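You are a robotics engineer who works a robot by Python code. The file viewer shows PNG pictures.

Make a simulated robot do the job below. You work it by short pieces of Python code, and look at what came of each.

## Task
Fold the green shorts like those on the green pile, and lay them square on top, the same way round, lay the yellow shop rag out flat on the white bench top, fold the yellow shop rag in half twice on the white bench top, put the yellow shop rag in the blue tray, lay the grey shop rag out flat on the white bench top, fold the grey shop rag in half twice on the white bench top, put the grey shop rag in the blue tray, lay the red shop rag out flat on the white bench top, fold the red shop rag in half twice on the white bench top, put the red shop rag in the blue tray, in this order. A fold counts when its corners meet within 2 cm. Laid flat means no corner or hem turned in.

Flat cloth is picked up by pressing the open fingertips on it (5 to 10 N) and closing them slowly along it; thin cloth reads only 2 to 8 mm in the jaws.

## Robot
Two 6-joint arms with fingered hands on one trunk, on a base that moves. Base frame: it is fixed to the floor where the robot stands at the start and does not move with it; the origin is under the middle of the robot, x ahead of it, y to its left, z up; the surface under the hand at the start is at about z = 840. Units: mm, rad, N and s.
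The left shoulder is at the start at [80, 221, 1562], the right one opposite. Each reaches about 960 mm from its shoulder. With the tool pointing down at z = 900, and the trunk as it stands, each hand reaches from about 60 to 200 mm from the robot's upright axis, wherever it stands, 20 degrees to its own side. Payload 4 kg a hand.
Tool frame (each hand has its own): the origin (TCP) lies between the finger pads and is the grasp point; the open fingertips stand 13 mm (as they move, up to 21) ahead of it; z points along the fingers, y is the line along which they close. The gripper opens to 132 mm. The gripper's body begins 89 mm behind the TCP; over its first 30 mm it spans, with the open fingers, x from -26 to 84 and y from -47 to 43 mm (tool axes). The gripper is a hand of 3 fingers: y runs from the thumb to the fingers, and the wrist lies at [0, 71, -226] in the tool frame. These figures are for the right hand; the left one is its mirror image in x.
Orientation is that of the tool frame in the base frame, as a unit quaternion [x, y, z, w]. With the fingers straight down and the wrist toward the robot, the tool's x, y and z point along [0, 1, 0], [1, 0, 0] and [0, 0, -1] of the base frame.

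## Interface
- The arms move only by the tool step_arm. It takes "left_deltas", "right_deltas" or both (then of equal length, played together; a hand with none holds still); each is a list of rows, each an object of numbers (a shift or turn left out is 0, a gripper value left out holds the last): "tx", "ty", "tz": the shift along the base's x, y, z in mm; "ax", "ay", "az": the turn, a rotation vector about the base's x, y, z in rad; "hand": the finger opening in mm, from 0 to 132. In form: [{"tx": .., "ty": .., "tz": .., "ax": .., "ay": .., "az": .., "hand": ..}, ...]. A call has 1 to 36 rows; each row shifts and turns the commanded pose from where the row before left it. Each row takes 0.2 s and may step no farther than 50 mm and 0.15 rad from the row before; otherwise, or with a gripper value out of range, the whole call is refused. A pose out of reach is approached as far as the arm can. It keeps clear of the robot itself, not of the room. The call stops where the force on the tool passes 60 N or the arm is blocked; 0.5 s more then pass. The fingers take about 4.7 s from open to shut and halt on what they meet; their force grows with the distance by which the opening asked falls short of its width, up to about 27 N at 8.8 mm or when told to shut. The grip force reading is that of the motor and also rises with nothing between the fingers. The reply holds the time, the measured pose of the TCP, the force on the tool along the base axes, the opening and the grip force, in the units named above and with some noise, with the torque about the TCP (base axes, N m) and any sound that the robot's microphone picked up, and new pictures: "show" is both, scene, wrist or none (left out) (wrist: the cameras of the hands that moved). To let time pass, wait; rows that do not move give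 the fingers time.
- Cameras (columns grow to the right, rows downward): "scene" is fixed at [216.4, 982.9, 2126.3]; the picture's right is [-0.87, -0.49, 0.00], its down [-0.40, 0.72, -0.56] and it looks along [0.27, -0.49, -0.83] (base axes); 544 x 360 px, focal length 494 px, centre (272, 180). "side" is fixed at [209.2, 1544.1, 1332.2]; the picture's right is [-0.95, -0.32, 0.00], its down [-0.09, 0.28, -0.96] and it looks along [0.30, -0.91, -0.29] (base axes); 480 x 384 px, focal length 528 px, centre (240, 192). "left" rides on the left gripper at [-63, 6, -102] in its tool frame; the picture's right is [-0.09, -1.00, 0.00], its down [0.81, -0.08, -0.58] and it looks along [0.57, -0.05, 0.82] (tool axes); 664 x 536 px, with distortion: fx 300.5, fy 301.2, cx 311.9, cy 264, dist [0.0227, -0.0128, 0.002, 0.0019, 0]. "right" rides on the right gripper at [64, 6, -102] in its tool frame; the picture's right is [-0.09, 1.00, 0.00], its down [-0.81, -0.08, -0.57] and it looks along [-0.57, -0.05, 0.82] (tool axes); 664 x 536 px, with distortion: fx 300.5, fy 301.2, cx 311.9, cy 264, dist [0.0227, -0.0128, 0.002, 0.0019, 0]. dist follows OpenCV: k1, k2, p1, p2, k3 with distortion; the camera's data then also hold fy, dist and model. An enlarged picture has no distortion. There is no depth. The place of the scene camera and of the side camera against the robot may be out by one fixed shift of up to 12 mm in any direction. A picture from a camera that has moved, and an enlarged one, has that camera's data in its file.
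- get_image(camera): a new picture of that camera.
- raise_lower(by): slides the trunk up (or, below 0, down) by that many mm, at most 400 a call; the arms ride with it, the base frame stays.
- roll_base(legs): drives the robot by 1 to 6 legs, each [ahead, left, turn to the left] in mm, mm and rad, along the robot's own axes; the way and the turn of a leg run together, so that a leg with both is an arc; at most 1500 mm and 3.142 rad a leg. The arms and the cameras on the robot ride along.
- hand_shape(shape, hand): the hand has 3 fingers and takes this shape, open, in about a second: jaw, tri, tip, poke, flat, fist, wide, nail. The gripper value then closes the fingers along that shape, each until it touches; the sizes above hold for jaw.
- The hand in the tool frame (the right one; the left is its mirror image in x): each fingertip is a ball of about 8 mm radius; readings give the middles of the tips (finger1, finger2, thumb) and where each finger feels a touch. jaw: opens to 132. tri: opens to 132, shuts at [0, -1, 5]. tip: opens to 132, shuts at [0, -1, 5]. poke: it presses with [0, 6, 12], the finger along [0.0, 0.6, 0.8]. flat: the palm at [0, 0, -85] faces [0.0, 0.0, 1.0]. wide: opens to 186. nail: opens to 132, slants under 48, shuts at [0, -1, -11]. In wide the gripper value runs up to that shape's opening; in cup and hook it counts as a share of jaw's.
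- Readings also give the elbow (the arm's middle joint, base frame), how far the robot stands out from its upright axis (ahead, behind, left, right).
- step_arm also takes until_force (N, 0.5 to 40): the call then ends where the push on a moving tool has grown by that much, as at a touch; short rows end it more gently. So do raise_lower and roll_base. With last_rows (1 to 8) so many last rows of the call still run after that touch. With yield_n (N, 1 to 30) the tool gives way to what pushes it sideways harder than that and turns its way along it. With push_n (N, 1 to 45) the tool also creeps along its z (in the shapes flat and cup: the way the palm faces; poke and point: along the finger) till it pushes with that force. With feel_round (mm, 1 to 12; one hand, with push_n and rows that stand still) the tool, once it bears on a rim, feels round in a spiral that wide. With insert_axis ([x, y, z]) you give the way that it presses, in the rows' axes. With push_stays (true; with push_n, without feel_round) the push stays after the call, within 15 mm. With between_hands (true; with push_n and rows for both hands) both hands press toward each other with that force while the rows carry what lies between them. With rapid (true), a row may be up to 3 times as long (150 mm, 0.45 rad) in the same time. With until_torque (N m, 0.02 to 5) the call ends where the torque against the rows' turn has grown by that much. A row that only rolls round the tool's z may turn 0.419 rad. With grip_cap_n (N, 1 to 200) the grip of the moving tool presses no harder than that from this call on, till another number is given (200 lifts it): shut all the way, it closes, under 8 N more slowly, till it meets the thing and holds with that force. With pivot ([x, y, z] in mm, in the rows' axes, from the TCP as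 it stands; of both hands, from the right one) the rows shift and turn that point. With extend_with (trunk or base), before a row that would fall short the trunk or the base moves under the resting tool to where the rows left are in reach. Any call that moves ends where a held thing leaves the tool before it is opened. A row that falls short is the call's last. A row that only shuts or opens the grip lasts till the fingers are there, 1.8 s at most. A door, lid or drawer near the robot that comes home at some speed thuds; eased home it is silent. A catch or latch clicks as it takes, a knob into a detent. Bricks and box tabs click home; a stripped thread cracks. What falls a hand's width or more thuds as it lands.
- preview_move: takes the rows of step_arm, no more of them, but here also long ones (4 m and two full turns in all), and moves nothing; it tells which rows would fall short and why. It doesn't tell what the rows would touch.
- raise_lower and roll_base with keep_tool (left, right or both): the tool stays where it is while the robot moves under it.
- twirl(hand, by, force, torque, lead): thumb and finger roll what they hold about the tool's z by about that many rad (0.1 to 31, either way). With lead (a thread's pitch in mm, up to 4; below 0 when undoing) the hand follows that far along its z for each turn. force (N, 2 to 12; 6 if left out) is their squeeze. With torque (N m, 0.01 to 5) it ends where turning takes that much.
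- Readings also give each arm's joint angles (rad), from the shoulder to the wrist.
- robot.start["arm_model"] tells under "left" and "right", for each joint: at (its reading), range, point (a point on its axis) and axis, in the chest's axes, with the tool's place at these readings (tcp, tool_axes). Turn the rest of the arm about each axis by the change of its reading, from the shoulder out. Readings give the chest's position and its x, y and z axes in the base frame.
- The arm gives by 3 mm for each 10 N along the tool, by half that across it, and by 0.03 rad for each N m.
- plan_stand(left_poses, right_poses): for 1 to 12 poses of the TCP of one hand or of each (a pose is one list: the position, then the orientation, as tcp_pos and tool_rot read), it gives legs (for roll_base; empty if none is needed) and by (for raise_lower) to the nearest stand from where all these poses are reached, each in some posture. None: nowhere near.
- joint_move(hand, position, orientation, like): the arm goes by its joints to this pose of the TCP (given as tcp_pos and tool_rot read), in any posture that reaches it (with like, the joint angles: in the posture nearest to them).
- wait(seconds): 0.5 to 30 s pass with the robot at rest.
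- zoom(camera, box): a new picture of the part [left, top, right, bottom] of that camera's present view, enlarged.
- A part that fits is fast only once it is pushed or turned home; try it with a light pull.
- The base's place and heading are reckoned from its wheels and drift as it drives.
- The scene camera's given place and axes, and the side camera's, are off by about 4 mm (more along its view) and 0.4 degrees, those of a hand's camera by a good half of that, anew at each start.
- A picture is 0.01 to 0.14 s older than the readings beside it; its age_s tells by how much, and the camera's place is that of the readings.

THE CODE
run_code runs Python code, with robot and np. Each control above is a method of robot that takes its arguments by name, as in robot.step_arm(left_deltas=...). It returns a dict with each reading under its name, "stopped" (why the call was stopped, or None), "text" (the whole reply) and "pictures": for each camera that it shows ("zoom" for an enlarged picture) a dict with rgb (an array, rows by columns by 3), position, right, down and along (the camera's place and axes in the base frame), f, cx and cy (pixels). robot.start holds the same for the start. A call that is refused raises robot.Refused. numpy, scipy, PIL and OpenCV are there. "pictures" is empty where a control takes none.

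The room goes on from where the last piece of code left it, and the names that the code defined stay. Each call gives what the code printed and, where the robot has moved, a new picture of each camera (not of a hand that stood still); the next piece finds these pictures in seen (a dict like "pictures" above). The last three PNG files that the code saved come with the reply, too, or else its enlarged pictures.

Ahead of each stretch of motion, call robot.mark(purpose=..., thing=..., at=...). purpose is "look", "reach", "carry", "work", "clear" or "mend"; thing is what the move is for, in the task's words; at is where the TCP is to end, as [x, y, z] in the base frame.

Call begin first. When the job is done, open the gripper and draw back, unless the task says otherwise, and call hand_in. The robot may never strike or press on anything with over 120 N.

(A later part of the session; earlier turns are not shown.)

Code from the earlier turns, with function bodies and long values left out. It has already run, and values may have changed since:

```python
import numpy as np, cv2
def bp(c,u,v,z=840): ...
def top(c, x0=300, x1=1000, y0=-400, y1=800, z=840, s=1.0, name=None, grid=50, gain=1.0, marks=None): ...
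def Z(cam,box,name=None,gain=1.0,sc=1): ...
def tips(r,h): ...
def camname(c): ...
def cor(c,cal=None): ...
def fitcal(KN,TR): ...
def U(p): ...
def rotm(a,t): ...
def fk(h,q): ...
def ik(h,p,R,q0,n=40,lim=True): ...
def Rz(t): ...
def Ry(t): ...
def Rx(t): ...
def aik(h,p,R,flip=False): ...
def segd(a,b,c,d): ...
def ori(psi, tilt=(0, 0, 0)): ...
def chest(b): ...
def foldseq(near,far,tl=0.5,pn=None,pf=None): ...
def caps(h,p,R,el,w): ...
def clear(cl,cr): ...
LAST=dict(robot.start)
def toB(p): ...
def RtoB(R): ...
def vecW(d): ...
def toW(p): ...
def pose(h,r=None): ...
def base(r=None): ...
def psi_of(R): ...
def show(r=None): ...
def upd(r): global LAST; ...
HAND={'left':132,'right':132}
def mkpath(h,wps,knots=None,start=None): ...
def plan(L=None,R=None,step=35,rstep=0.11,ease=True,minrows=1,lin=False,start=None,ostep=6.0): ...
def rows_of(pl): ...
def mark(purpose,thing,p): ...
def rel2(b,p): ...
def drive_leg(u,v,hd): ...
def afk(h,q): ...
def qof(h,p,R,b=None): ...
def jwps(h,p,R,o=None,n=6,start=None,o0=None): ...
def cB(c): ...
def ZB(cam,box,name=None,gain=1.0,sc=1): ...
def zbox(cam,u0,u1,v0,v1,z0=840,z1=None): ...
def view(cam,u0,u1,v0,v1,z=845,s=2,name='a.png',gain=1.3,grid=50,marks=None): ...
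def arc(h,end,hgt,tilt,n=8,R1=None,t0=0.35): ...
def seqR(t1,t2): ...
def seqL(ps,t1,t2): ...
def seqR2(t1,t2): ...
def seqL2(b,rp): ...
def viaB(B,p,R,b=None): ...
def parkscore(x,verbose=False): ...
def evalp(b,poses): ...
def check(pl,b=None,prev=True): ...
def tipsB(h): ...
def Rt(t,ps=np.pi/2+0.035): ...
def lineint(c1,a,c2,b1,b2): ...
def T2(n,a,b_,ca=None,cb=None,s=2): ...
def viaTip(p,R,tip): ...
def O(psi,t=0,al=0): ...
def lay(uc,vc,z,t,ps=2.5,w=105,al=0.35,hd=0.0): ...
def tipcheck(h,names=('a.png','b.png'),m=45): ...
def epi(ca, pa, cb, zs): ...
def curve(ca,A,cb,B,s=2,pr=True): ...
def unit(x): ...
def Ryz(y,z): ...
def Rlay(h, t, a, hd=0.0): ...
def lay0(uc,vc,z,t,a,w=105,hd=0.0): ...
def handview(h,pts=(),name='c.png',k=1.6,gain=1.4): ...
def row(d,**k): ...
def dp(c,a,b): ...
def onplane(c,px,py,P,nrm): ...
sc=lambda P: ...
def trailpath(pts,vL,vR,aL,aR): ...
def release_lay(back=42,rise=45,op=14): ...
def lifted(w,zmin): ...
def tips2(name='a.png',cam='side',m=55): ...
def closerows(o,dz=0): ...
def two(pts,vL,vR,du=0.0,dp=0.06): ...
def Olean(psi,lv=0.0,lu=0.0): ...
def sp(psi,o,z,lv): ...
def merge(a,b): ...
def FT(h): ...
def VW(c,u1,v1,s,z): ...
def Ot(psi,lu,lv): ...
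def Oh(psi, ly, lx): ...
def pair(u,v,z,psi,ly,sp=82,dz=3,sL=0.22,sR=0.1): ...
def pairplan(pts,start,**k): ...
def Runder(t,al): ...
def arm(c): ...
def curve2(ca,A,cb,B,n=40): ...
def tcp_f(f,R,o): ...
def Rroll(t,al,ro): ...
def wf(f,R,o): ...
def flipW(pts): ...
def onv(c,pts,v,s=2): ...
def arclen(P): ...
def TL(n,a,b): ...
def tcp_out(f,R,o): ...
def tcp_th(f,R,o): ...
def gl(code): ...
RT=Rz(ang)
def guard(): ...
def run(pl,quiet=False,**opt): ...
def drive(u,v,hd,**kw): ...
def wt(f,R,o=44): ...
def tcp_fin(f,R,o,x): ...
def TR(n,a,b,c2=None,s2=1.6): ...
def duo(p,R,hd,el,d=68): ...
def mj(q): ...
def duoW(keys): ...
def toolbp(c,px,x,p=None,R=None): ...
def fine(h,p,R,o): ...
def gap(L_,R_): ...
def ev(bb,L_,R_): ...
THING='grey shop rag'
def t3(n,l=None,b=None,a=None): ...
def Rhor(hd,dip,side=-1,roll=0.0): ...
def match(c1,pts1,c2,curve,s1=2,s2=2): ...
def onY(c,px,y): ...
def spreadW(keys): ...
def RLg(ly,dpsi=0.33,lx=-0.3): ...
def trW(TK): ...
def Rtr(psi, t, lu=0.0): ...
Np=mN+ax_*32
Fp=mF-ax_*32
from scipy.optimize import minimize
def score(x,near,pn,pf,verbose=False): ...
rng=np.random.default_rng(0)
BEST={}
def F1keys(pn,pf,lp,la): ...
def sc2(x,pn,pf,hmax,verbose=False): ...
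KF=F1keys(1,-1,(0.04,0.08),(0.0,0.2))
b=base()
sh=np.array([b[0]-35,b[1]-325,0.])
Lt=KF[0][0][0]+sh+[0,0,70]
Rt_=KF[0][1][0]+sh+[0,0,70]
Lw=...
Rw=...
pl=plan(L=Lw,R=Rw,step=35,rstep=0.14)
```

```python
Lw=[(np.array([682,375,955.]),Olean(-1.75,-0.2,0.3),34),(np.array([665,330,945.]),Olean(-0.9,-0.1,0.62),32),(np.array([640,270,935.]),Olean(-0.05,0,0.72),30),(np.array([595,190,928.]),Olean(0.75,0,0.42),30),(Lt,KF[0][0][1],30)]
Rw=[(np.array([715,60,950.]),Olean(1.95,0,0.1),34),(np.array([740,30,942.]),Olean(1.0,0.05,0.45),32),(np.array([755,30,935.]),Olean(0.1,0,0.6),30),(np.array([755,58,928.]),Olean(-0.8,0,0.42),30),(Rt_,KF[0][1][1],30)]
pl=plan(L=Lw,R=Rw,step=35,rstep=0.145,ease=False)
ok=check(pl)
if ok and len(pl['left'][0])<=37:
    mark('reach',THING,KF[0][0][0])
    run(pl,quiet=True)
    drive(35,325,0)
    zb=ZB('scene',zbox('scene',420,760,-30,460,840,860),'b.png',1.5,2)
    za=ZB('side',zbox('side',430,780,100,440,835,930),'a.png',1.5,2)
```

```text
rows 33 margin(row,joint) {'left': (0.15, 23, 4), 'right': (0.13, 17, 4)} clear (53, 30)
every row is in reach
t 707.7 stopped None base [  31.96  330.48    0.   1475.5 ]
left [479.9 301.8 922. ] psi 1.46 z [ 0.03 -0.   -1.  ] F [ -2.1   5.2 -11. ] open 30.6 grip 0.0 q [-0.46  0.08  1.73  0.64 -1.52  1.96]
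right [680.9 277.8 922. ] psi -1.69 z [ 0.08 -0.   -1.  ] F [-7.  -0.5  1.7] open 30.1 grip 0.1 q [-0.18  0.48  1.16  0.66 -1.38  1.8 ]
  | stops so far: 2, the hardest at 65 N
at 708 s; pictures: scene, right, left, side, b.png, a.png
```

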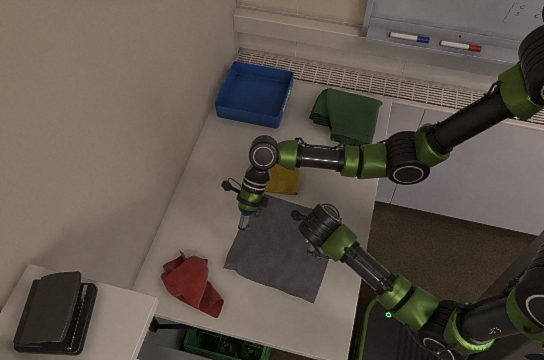

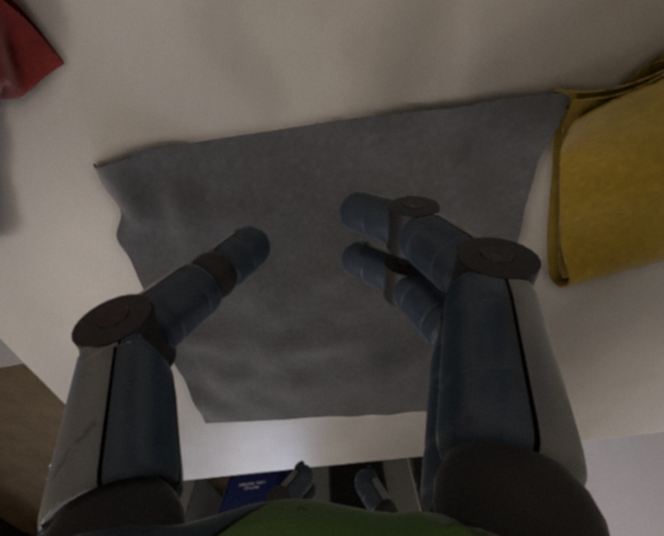

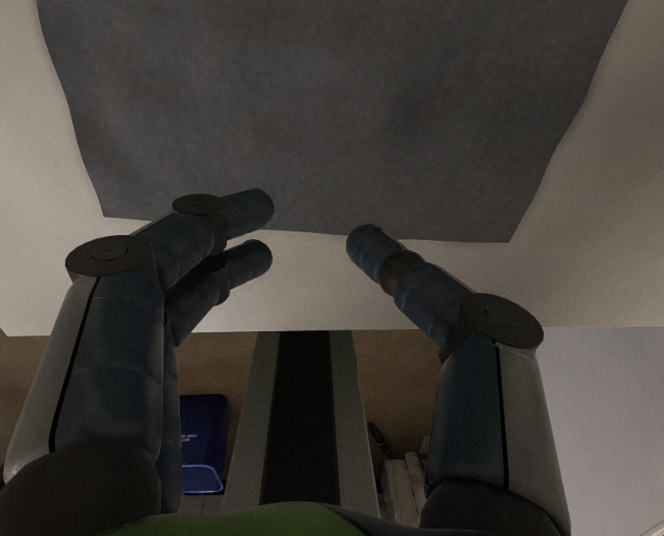

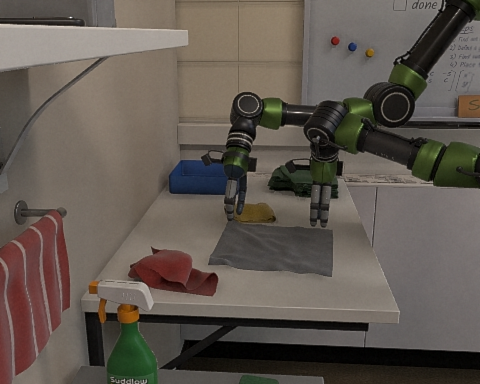

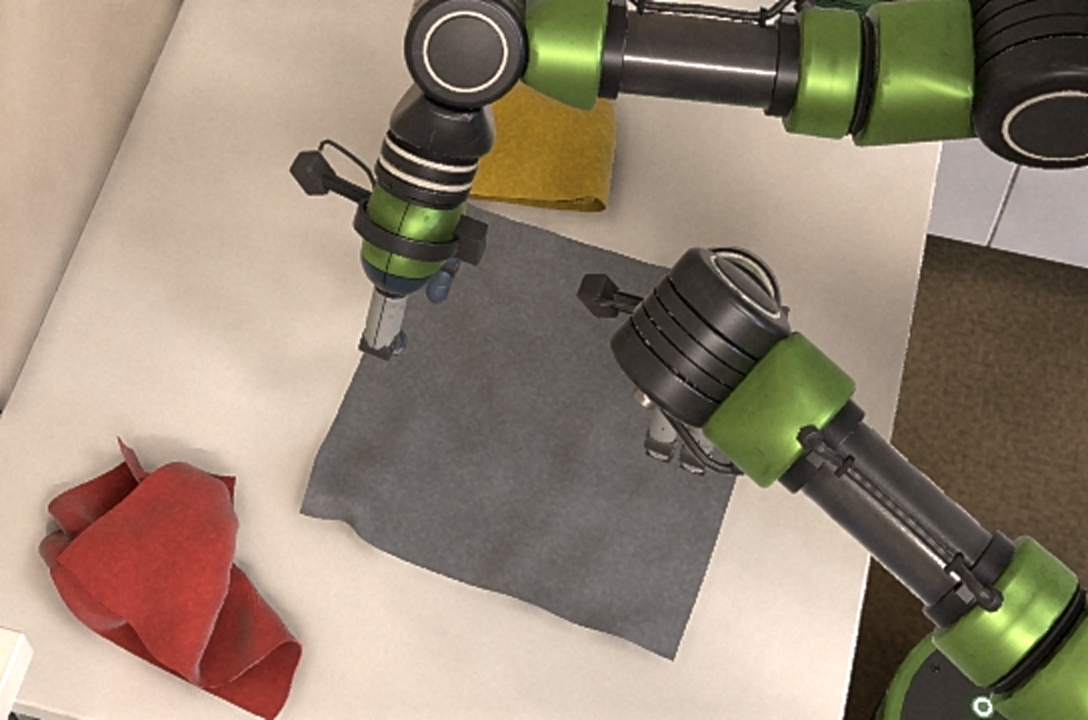

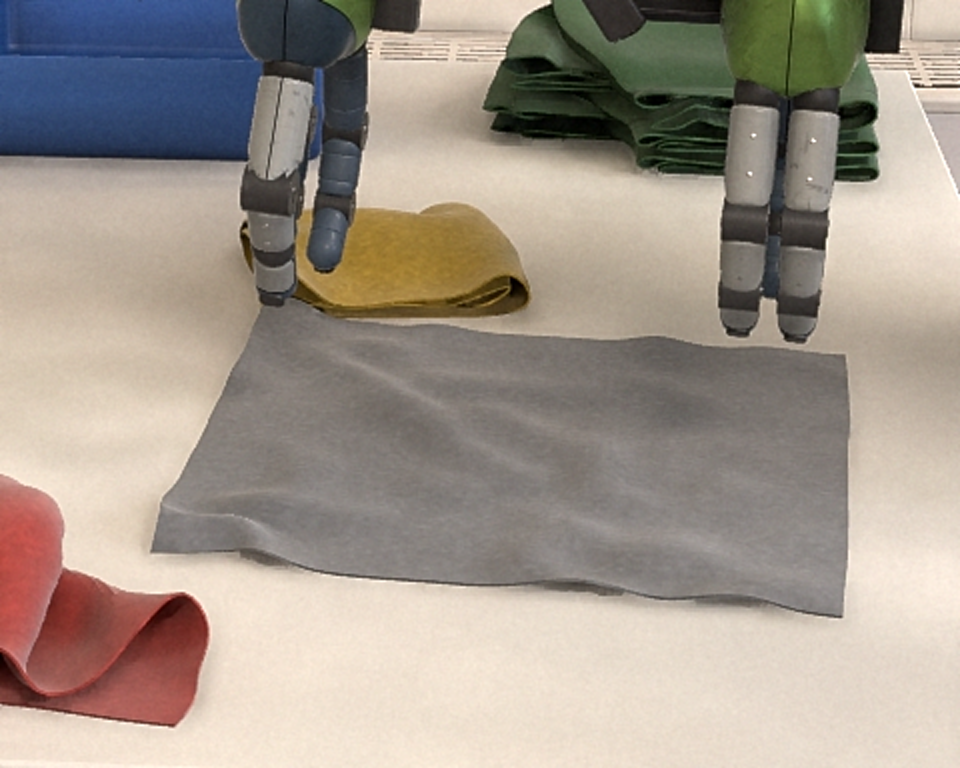

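```python
upd(robot.wait(seconds=0.5));show()
cl=handview('left',(), 'a.png',k=2,gain=1.6);cr=handview('right',(), 'b.png',k=2,gain=1.8)
z1=ZB('right',[510,60,630,157],'c.png',2.0,1)
```

```text
t 708.2 stopped None base [  32.87  328.39    0.   1475.5 ]
left [480.7 300.1 921.8] psi 1.46 z [ 0.03 -0.   -1.  ] F [ -2.5   4.2 -10.9] open 30.6 grip 0.1 q [-0.46  0.08  1.73  0.64 -1.52  1.96]
right [681.6 276.1 921.7] psi -1.69 z [ 0.08 -0.   -1.  ] F [-7.2 -0.2  2. ] open 30.1 grip 0.1 q [-0.18  0.48  1.16  0.66 -1.38  1.8 ]
  | stops so far: 2, the hardest at 65 N
at 708 s; pictures: scene, side, a.png, b.png, c.png
```

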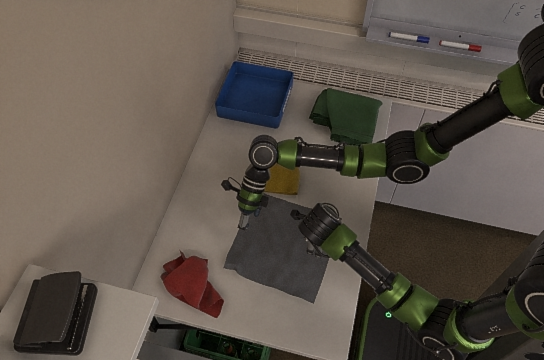

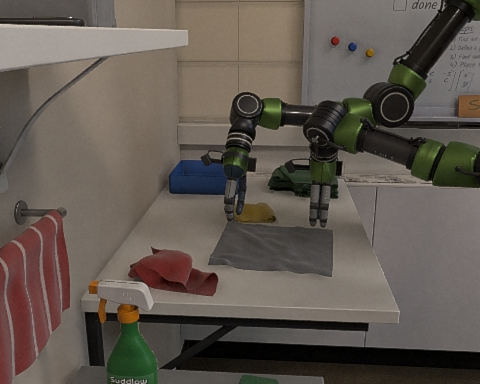

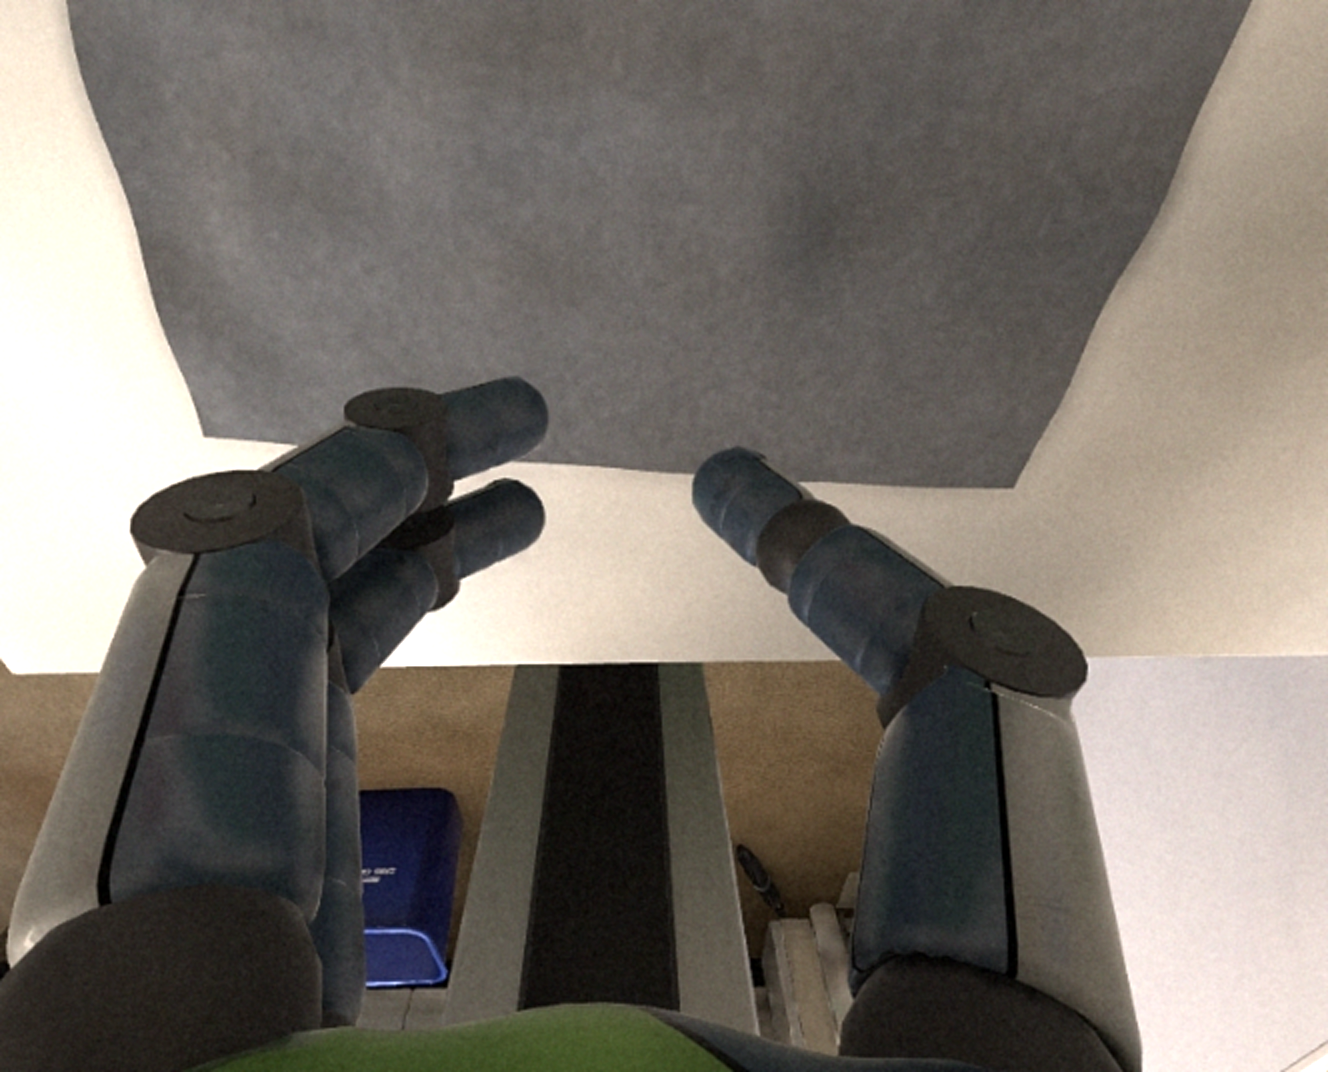

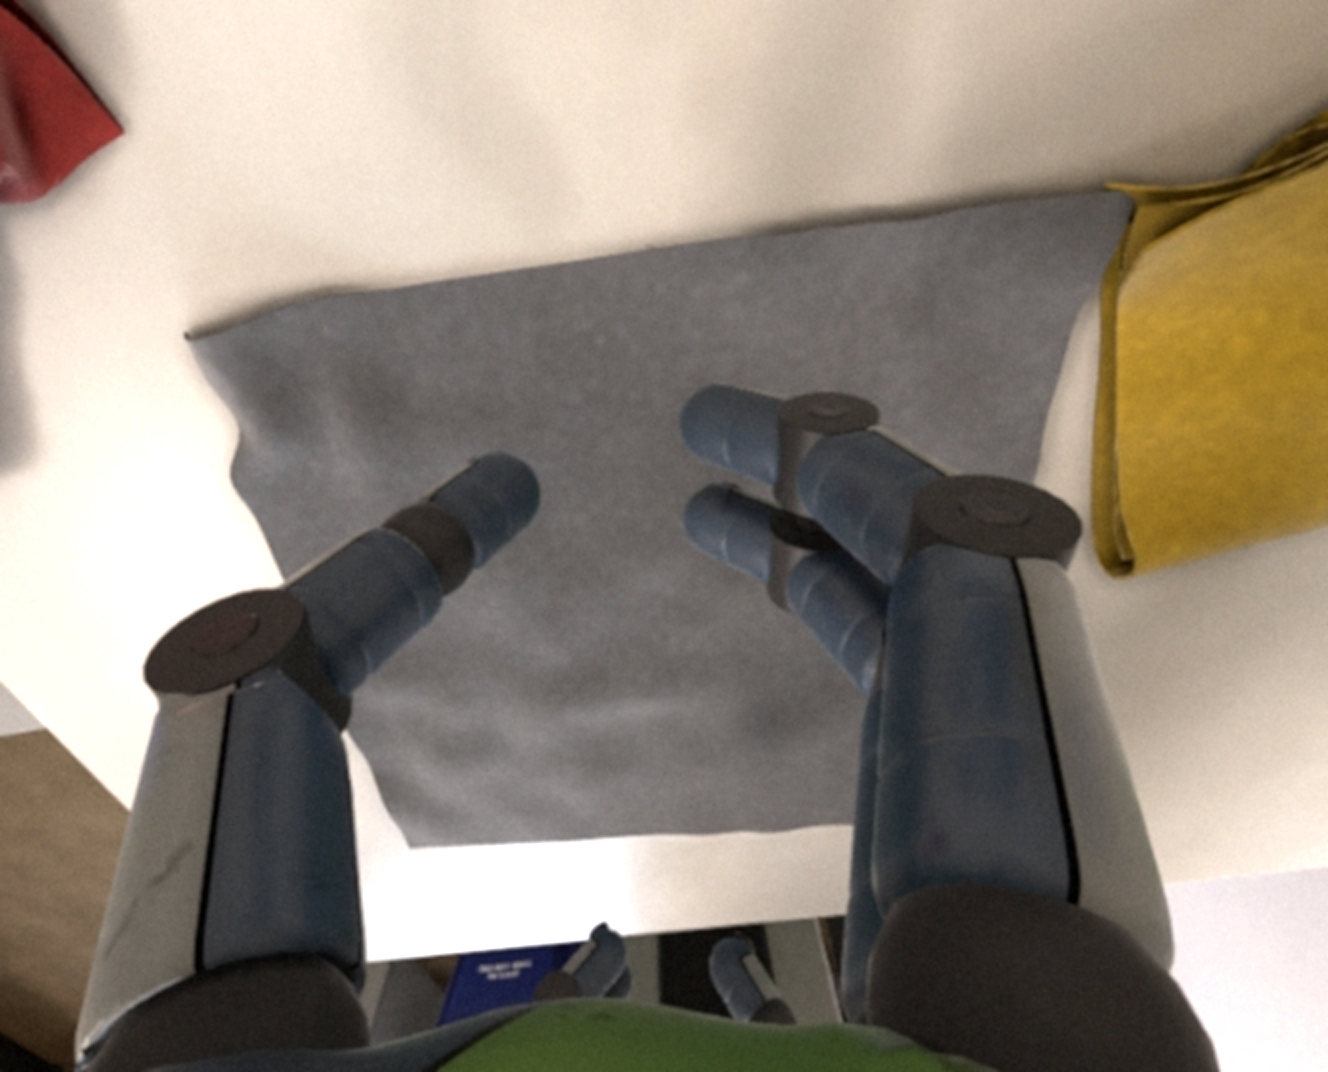

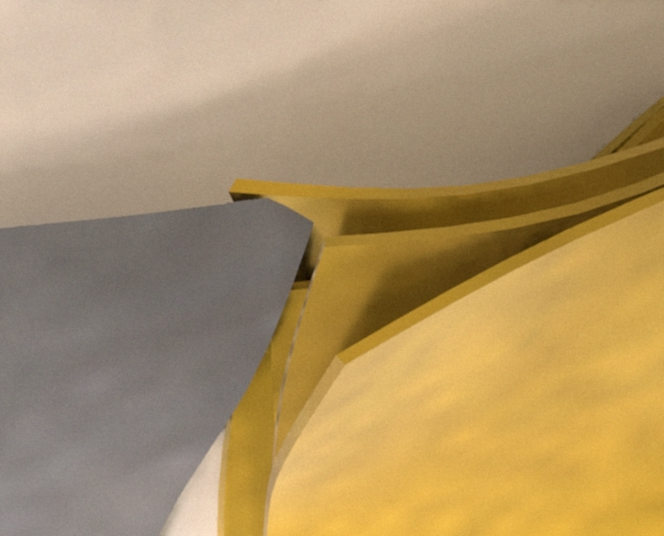

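```python
print(LAST['text'])
zs=ZB('side',[160,0,480,256],'a.png',1.5,2)
zc=ZB('scene',[190,20,544,360],'b.png',1.5,2)
```

```text
time: 708.2
left_tcp_pos: [394.8, 413.0, 921.8]
left_tool_rot: [-0.071, 0.997, 0.003, 0.017]
left_wrist_force: [-3.5, 3.4, -10.9]
left_mean force: [-2.81, 3.96, -10.71]
left_torque: [-0.85, -0.55, 0.14]
left_opening: 30.6
left_gripper_force: 0.1
left_shape: jaw
left_fingertips: [[-11.7, 22.6, 5.9], [11.7, 22.1, 4.5], [-0.3, -24.6, 4.5]]
left_joint angles: [-0.456, 0.084, 0.0, 1.726, 0.637, -1.517, 1.96]
left_elbow: [40.0, 548.0, 1105.0]
right_tcp_pos: [595.3, 439.8, 921.7]
right_tool_rot: [0.997, 0.066, 0.038, -0.007]
right_wrist_force: [-6.9, -2.0, 2.0]
right_mean force: [-6.66, -2.13, 2.06]
right_torque: [0.24, -0.84, -0.16]
right_opening: 30.1
right_gripper_force: 0.1
right_shape: jaw
right_fingertips: [[11.9, 22.7, 4.7], [-12.2, 23.3, 5.2], [0.7, -23.8, 4.2]]
right_joint angles: [-0.176, 0.483, 0.0, 1.159, 0.661, -1.375, 1.796]
right_elbow: [272.0, 221.0, 1161.0]
trunk travel left (down, up): [-728.0, 112.0]
robot x, y, heading: [-45.9, 325.9, 0.257]
stands out: [730.0, 290.0, 320.0, 300.0]
chest position: [-46.0, 328.8, 1475.5]
chest axes: [[0.9676, 0.2524, -0.0025], [-0.2524, 0.9676, 0.0], [0.0025, 0.0006, 1.0]]
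stops so far: 2, the hardest at 65 N
at 708 s; pictures: a.png, b.png
```

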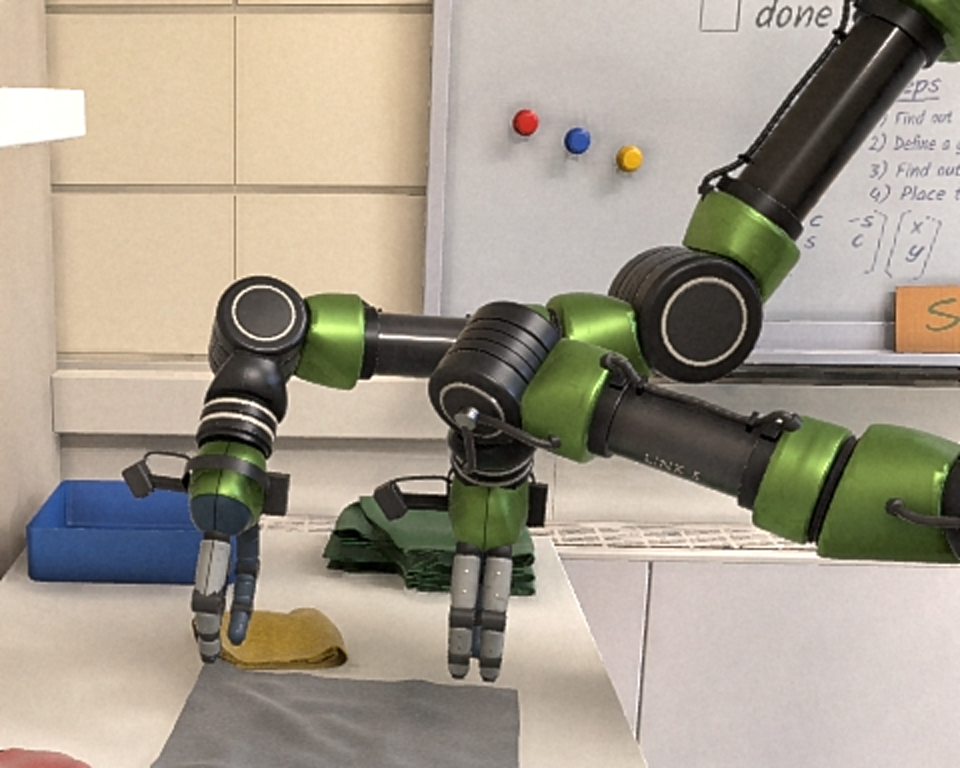

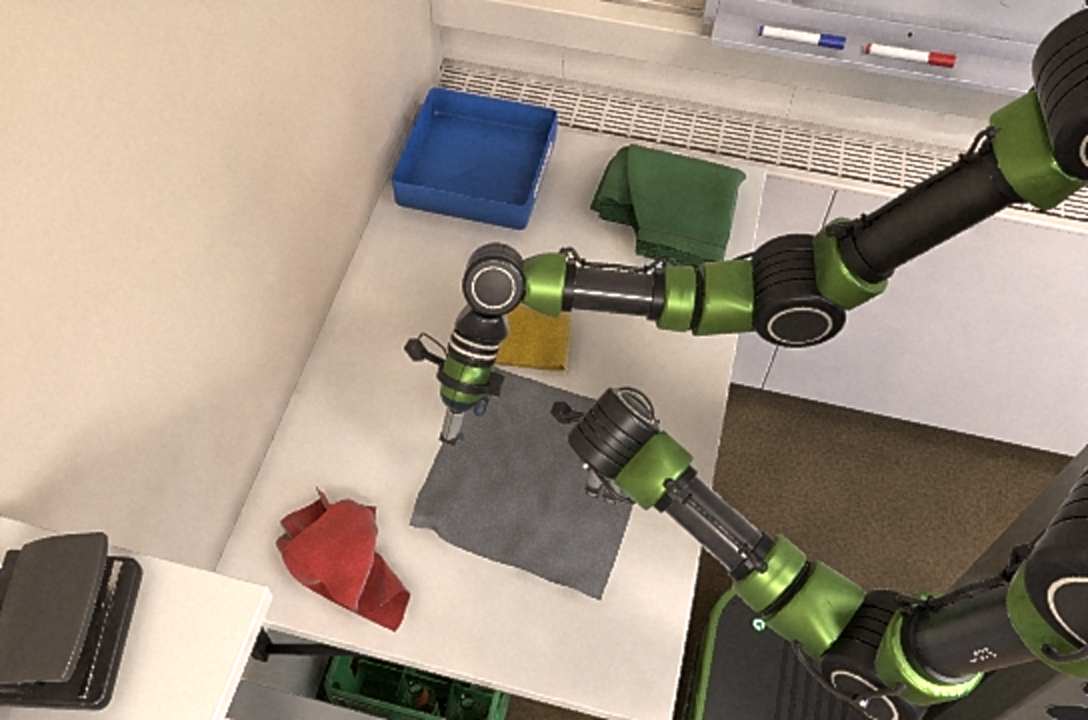

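```python
Dg=bp(cl,203/2,436/2,842.5);Qg=bp(cl,1015/2,487/2,842.5);Qp=bp(cr,186/2,337/2,842.5);Pg=bp(z1,312,222,852)
print(Dg.round(1),Qg.round(1),Qp.round(1),Pg.round(1),'D by right',bp(cr,410/2,848/2,842.5).round(1))
print('near hem',np.linalg.norm(Dg-Qg).round(1),'far hem',np.linalg.norm(Qp-Pg).round(1),'sides',np.linalg.norm(Dg-Qp).round(1),np.linalg.norm(Qg-Pg).round(1))
print('bench edge',bp(cl,400/2,667/2,840.5).round(1),bp(cl,1200/2,656/2,840.5).round(1))
A_=arm(za);print('side',bp(A_,843/2,617/2,842).round(),bp(A_,846/2,355/2,842).round(),bp(A_,151/2,551/2,842).round())
print('left hem pts',[bp(cl,x/2,y/2,843)[:2].round() for x,y in[(160,320),(135,220),(75,60)]],'right hem',[bp(cl,x/2,y/2,843)[:2].round() for x,y in[(1070,385),(1120,275),(1185,150),(1248,5)]])
print('far part',[bp(cr,x/2,y/2,z)[:2].round() for x,y,z in[(238,430,846),(232,480,846),(280,575,843),(1075,325,843),(1040,470,843)]])
```

```text
[460.1 439.5 842.5] [435.8 166.8 842.5] [722.1 405.5 842.5] [703.1 141.  852. ] D by right [461.6 439.9 842.5]
near hem 273.8 far hem 265.4 sides 264.2 268.7
bench edge [350.7 399.4 840.5] [352.4  62.3 840.5]
side [462. 435. 842.] [434. 160. 842.] [728. 398. 842.]
left hem pts [array([497., 437.]), array([524., 432.]), array([558., 432.])] right hem [array([472., 162.]), array([504., 161.]), array([534., 157.]), array([564., 155.])]
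far part [array([692., 403.]), array([676., 415.]), array([635., 421.]), array([670., 145.]), array([623., 149.])]
at 708 s; pictures: none, as the robot has not moved
```

```python
F0={h:RT.T@np.array(LAST[h+'_mean force']) for h in('left','right')}
pL,RL_=pose('left');pR,RR_=pose('right')
RR0=Rtr(-np.pi/2-0.12,0,0.05);RL0=Rtr(np.pi/2-0.12,0,0.02)
pl=plan(L=[(np.array([480.5,300.3,852.5]),RL0,None)],R=[(np.array([681,276.8,852.5]),RR0,None)],step=16)
if check(pl):
    mark('reach',THING,(480.5,300.3,852.5))
    run(pl,quiet=True)
    upd(robot.wait(seconds=0.5));show()
    print({h:(RT.T@np.array(LAST[h+'_mean force'])-F0[h]).round(1) for h in F0})
```

```text
rows 7 margin(row,joint) {'left': (0.49, 0, 4), 'right': (0.32, 7, 2)} clear (63, 0)
every row is in reach
t 710.7 stopped None base [  31.25  328.5     0.   1475.6 ]
left [480.2 299.7 855.3] psi 1.45 z [ 0.02 -0.   -1.  ] F [-2.8  5.4 -2.6] open 29.9 grip 0.0 q [-0.45  0.09  1.52  0.66 -1.38  1.84]
right [681.2 276.8 854.2] psi -1.69 z [ 0.05  0.   -1.  ] F [-7.  -0.3  7.6] open 31.3 grip 0.0 q [-0.17  0.55  0.86  0.71 -1.21  1.65]
  | stops so far: 2, the hardest at 65 N
{'left': array([-0.7,  1.4,  8. ]), 'right': array([ 0.1, -0.3,  5.3])}
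at 711 s; pictures: scene, right, left, side
```

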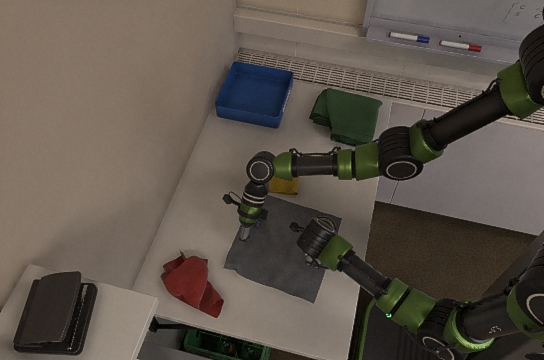

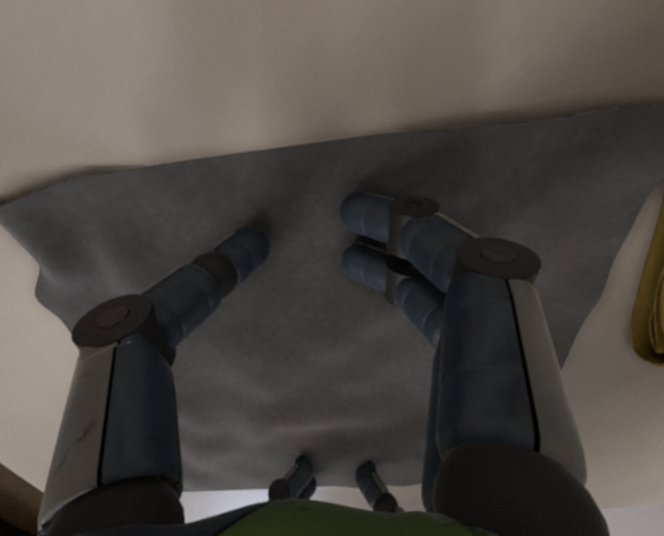

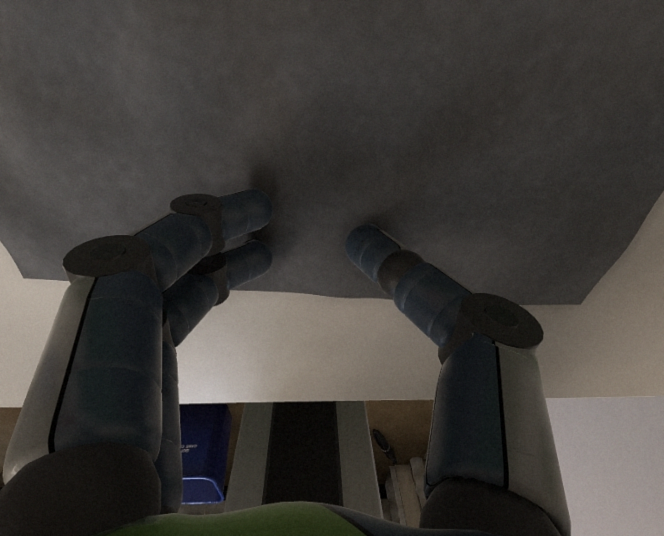

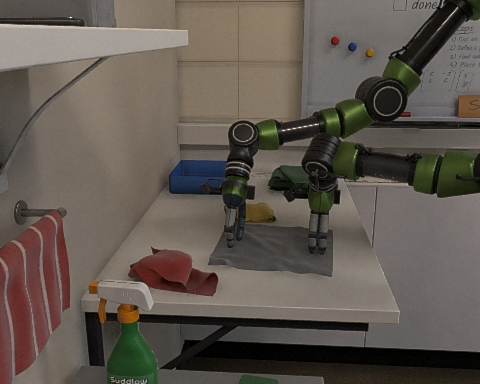

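```python
mark('work',THING,(681,277,852))
r=upd(robot.step_arm(left_deltas=[row([0,0,0]),{'hand':0}],right_deltas=[row([0,0,-1.0]),{'hand':0}],grip_cap_n=15));HAND['left']=HAND['right']=0
upd(robot.wait(seconds=0.5));show()
print({h:(RT.T@np.array(LAST[h+'_mean force'])-F0[h]).round(1) for h in F0})
za=ZB('side',zbox('side',430,780,100,440,835,900),'a.png',1.5,2)
cl=handview('left',(), 'b.png',k=2,gain=1.6);cr=handview('right',(), 'c.png',k=2,gain=1.8)
```

```text
t 713.7 stopped None base [  31.25  328.5     0.   1475.5 ]
left [480.6 299.6 855.1] psi 1.45 z [ 0.02 -0.   -1.  ] F [-2.1  3.9 -4.5] open 0.0 grip 15.2 q [-0.45  0.09  1.52  0.66 -1.38  1.83]
right [681.3 277.2 854.5] psi -1.69 z [ 0.06  0.   -1.  ] F [-7.4 -0.   8.7] open 0.0 grip 14.9 q [-0.18  0.55  0.86  0.71 -1.21  1.65]
  | stops so far: 2, the hardest at 65 N
{'left': array([-0.3, -0.2,  6.2]), 'right': array([-0.3,  0.2,  6.8])}
at 714 s; pictures: scene, right, left, side, a.png, b.png, c.png
```

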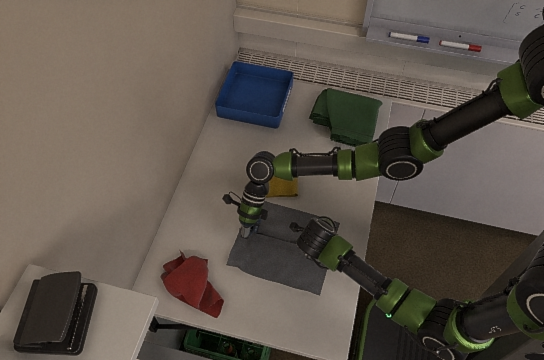

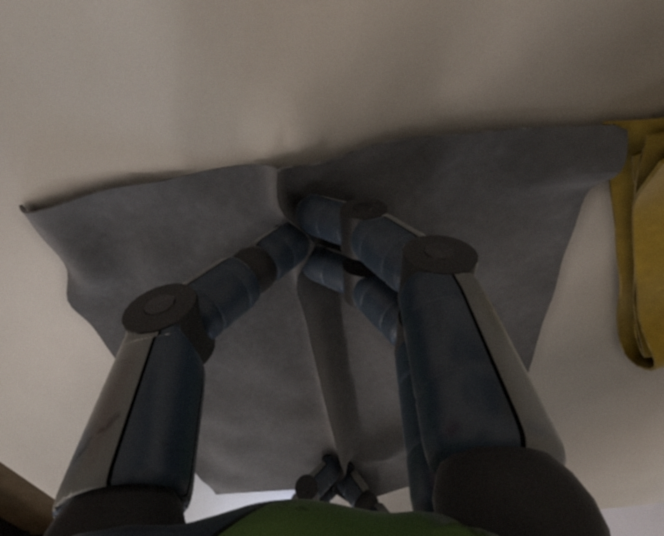

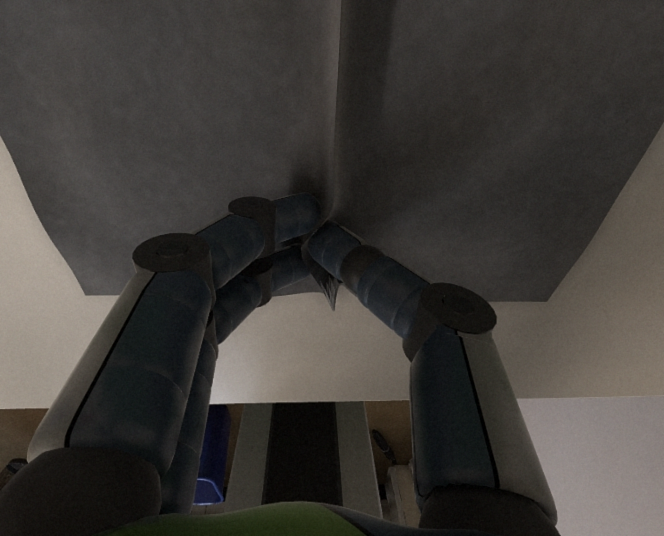

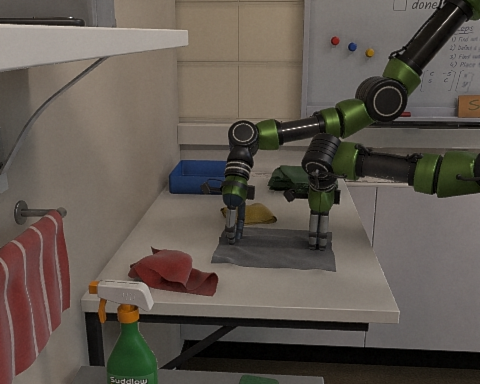

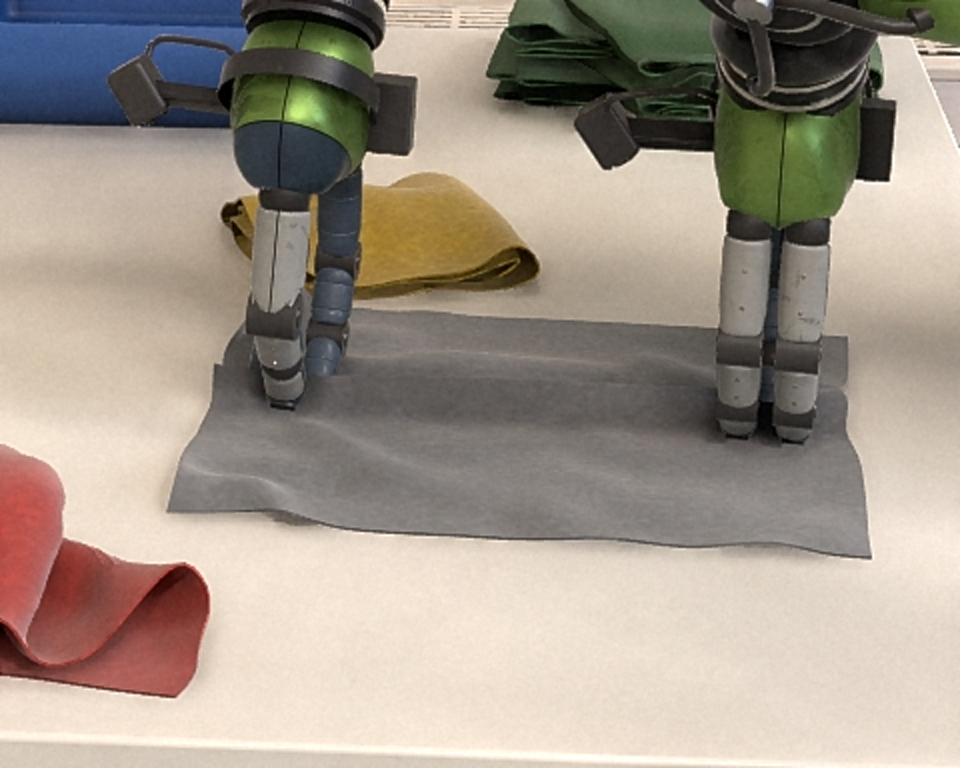

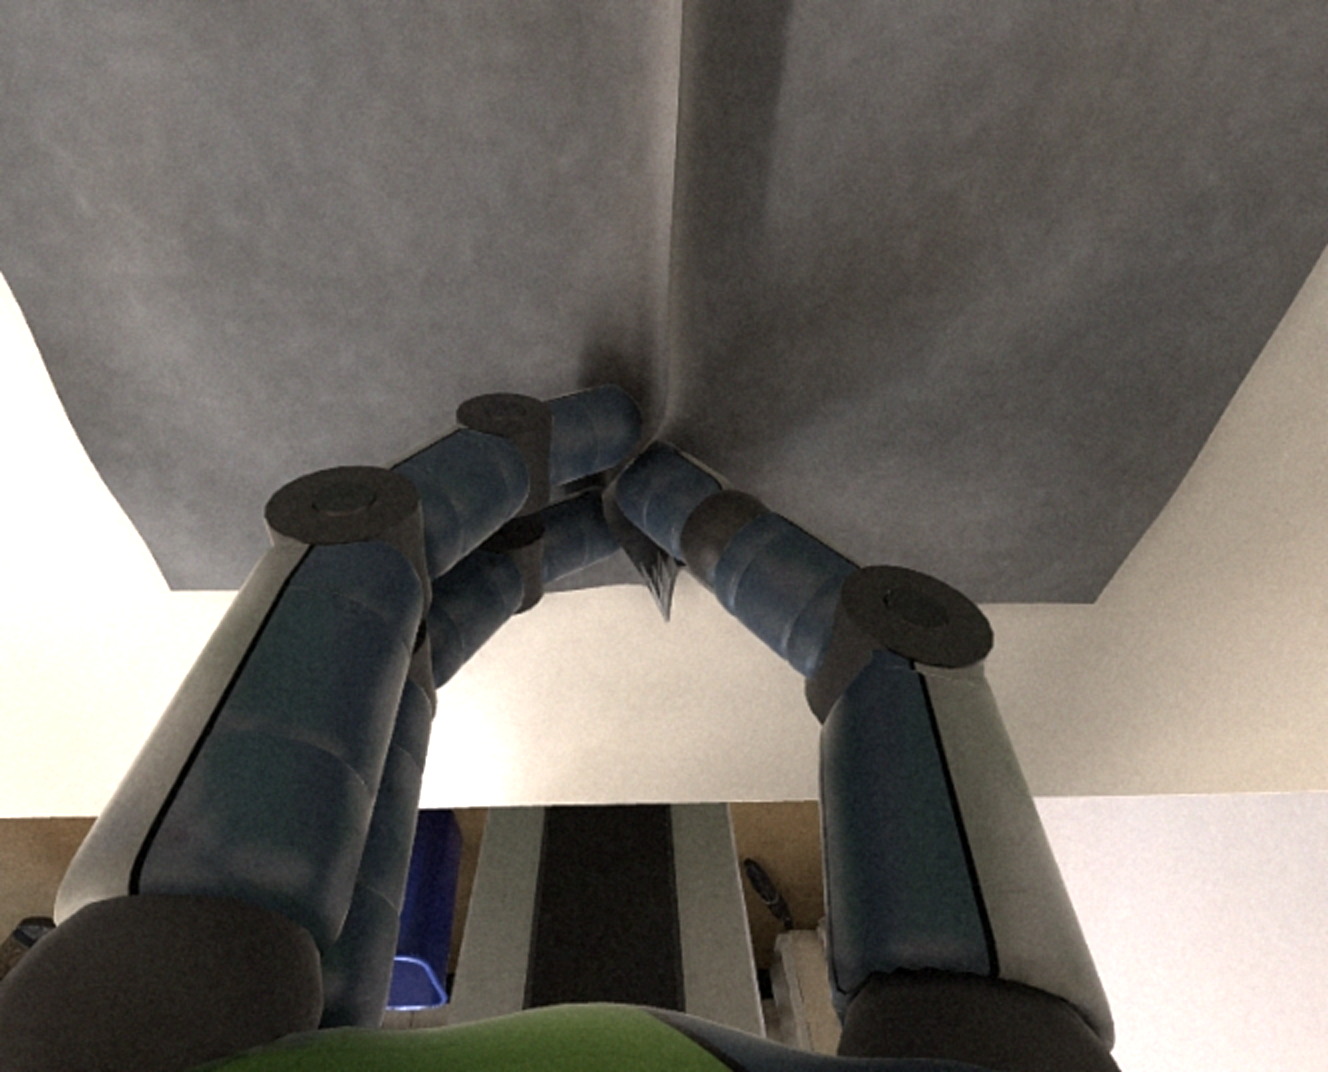

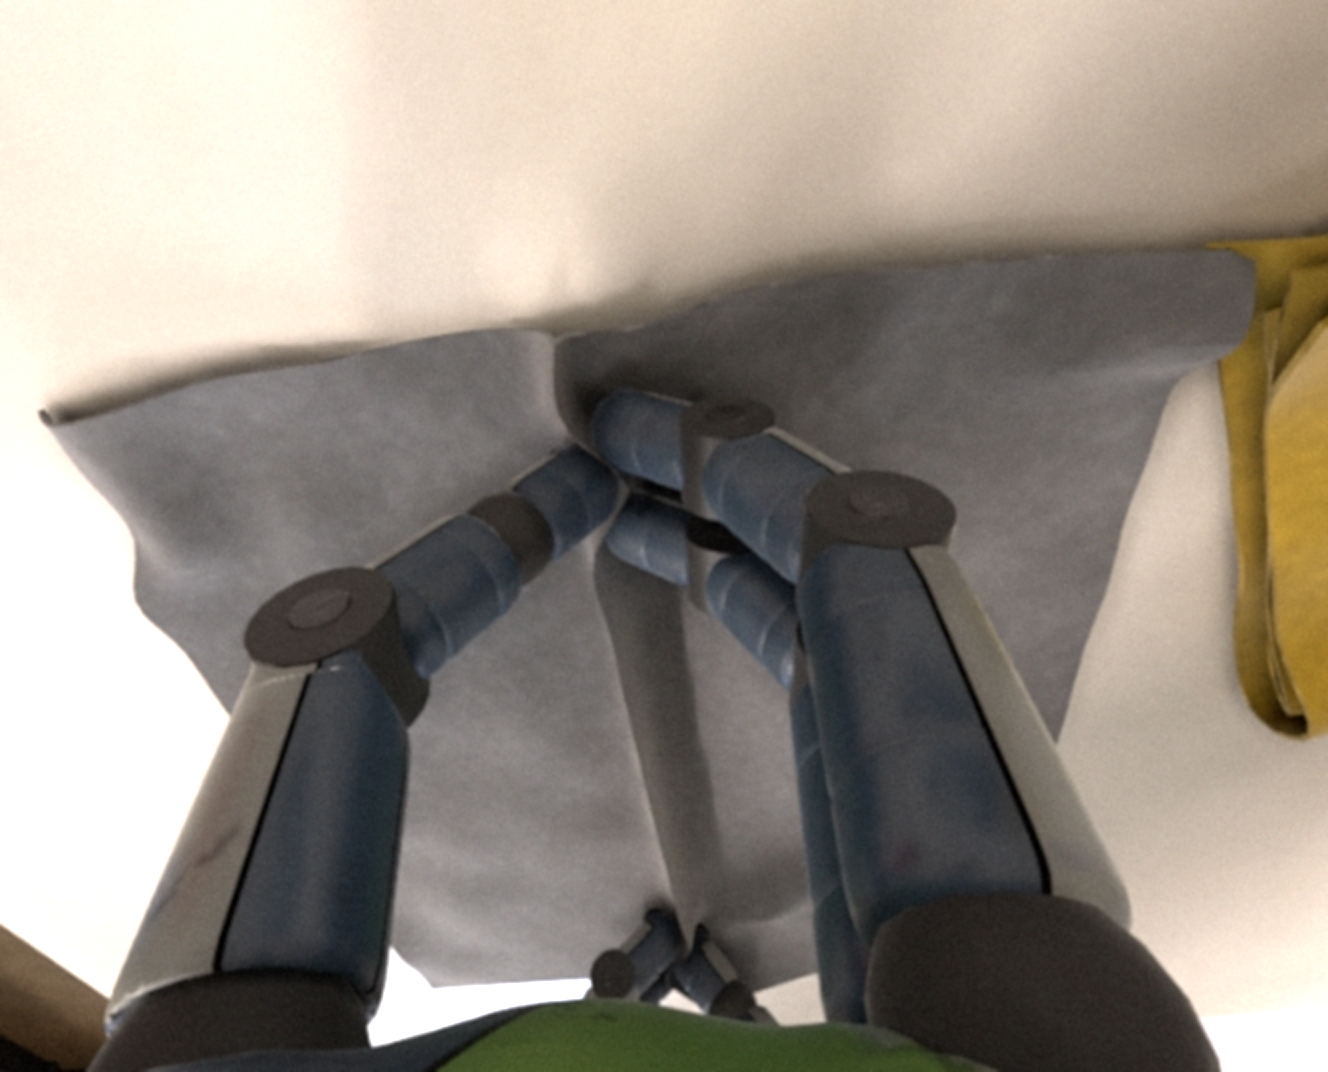

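```python
D2=bp(cl,171/2,590/2,842.5);Q2=bp(cl,1096/2,602/2,842.5);Qp2=bp(cr,46/2,418/2,842.5);P2=bp(cr,1255/2,262/2,850)
print((D2-Dg).round(1),(Q2-Qg).round(1),(Qp2-Qp).round(1),(P2-Pg).round(1))
tl=np.array(tipsB('left'));tr_=np.array(tipsB('right'))
cN=(tl[:2].mean(0)+tl[2])/2;cF=(tr_[:2].mean(0)+tr_[2])/2
a_=(cF-cN)[:2];a_/=np.linalg.norm(a_);n_=np.array([-a_[1],a_[0]])
print('D,Q from ridge',((D2-cN)[:2]@n_).round(1),((Q2-cN)[:2]@n_).round(1),'Qp,P',((Qp2-cF)[:2]@n_).round(1),((P2-cF)[:2]@n_).round(1))
print('along',((D2-cN)[:2]@a_).round(1),((Q2-cN)[:2]@a_).round(1),((Qp2-cF)[:2]@a_).round(1),((P2-cF)[:2]@a_).round(1))
```

```text
[-10.4 -27.3   0. ] [ 3.2 16.8  0. ] [ -4.3 -12.4   0. ] [-1.9 25.4 -2. ]
D,Q from ridge 110.9 -117.6 Qp,P 117.9 -109.4
along -41.8 -30.3 25.0 30.5
at 714 s; pictures: none, as the robot has not moved
```

```python
Np=pose('left')[0][:2];Fp=pose('right')[0][:2]
def F1W(rows):
    Lw=[];Rw=[]
    for du,dv,z,t,k,yaw in rows:
        c_=(Np+Fp)/2+[du,dv];d_=np.array([np.cos(yaw),np.sin(yaw)])*np.linalg.norm(Fp-Np)/2
        Lw.append((np.r_[c_-d_,z],Rtr(np.pi/2+yaw,t,0.02*(1-k)),None));Rw.append((np.r_[c_+d_,z],Rtr(-np.pi/2+yaw,t,0.05+0.12*k),None))
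    return Lw,Rw
Lw,Rw=F1W([(0,-4,890,0,0.3,-0.112),(-4,-30,940,0,0.8,-0.105),(-15,-48,978,0,1,-0.09)])
pl=plan(L=Lw,R=Rw,step=15,rstep=0.06)
if check(pl):
    mark('work',THING,Rw[-1][0])
    run(pl)
    za=ZB('side',zbox('side',430,780,100,340,835,1000),'a.png',1.5,2)
    zb=ZB('scene',zbox('scene',420,790,0,380,840,960),'b.png',1.5,2)
    cr=handview('right',(), 'c.png',gain=1.6)
```

```text
rows 12 margin(row,joint) {'left': (0.43, 12, 4), 'right': (0.32, 0, 2)} clear (28, 12)
every row is in reach
t 717.3 stopped None base [  32.75  327.91    0.   1475.5 ]
left [465.2 249.6 974.8] psi 1.48 z [-0.01  0.   -1.  ] F [ -0.7   4.5 -10.4] open 0.0 grip 15.1 q [-0.57  0.16  1.79  0.61 -1.58  2.17]
right [666.4 232.  974.8] psi -1.66 z [ 0.16 -0.   -0.99] F [-7.9 -1.1  1.8] open 0.0 grip 15.0 q [-0.1   0.38  1.47  0.66 -1.53  1.79]
  | left joints allow a turn about the tool's z of: [0.698, -0.698]
  | right joints allow a turn about the tool's z of: [1.047, -0.873]
  | stops so far: 2, the hardest at 65 N
at 718 s; pictures: scene, right, left, side, a.png, b.png, c.png
```

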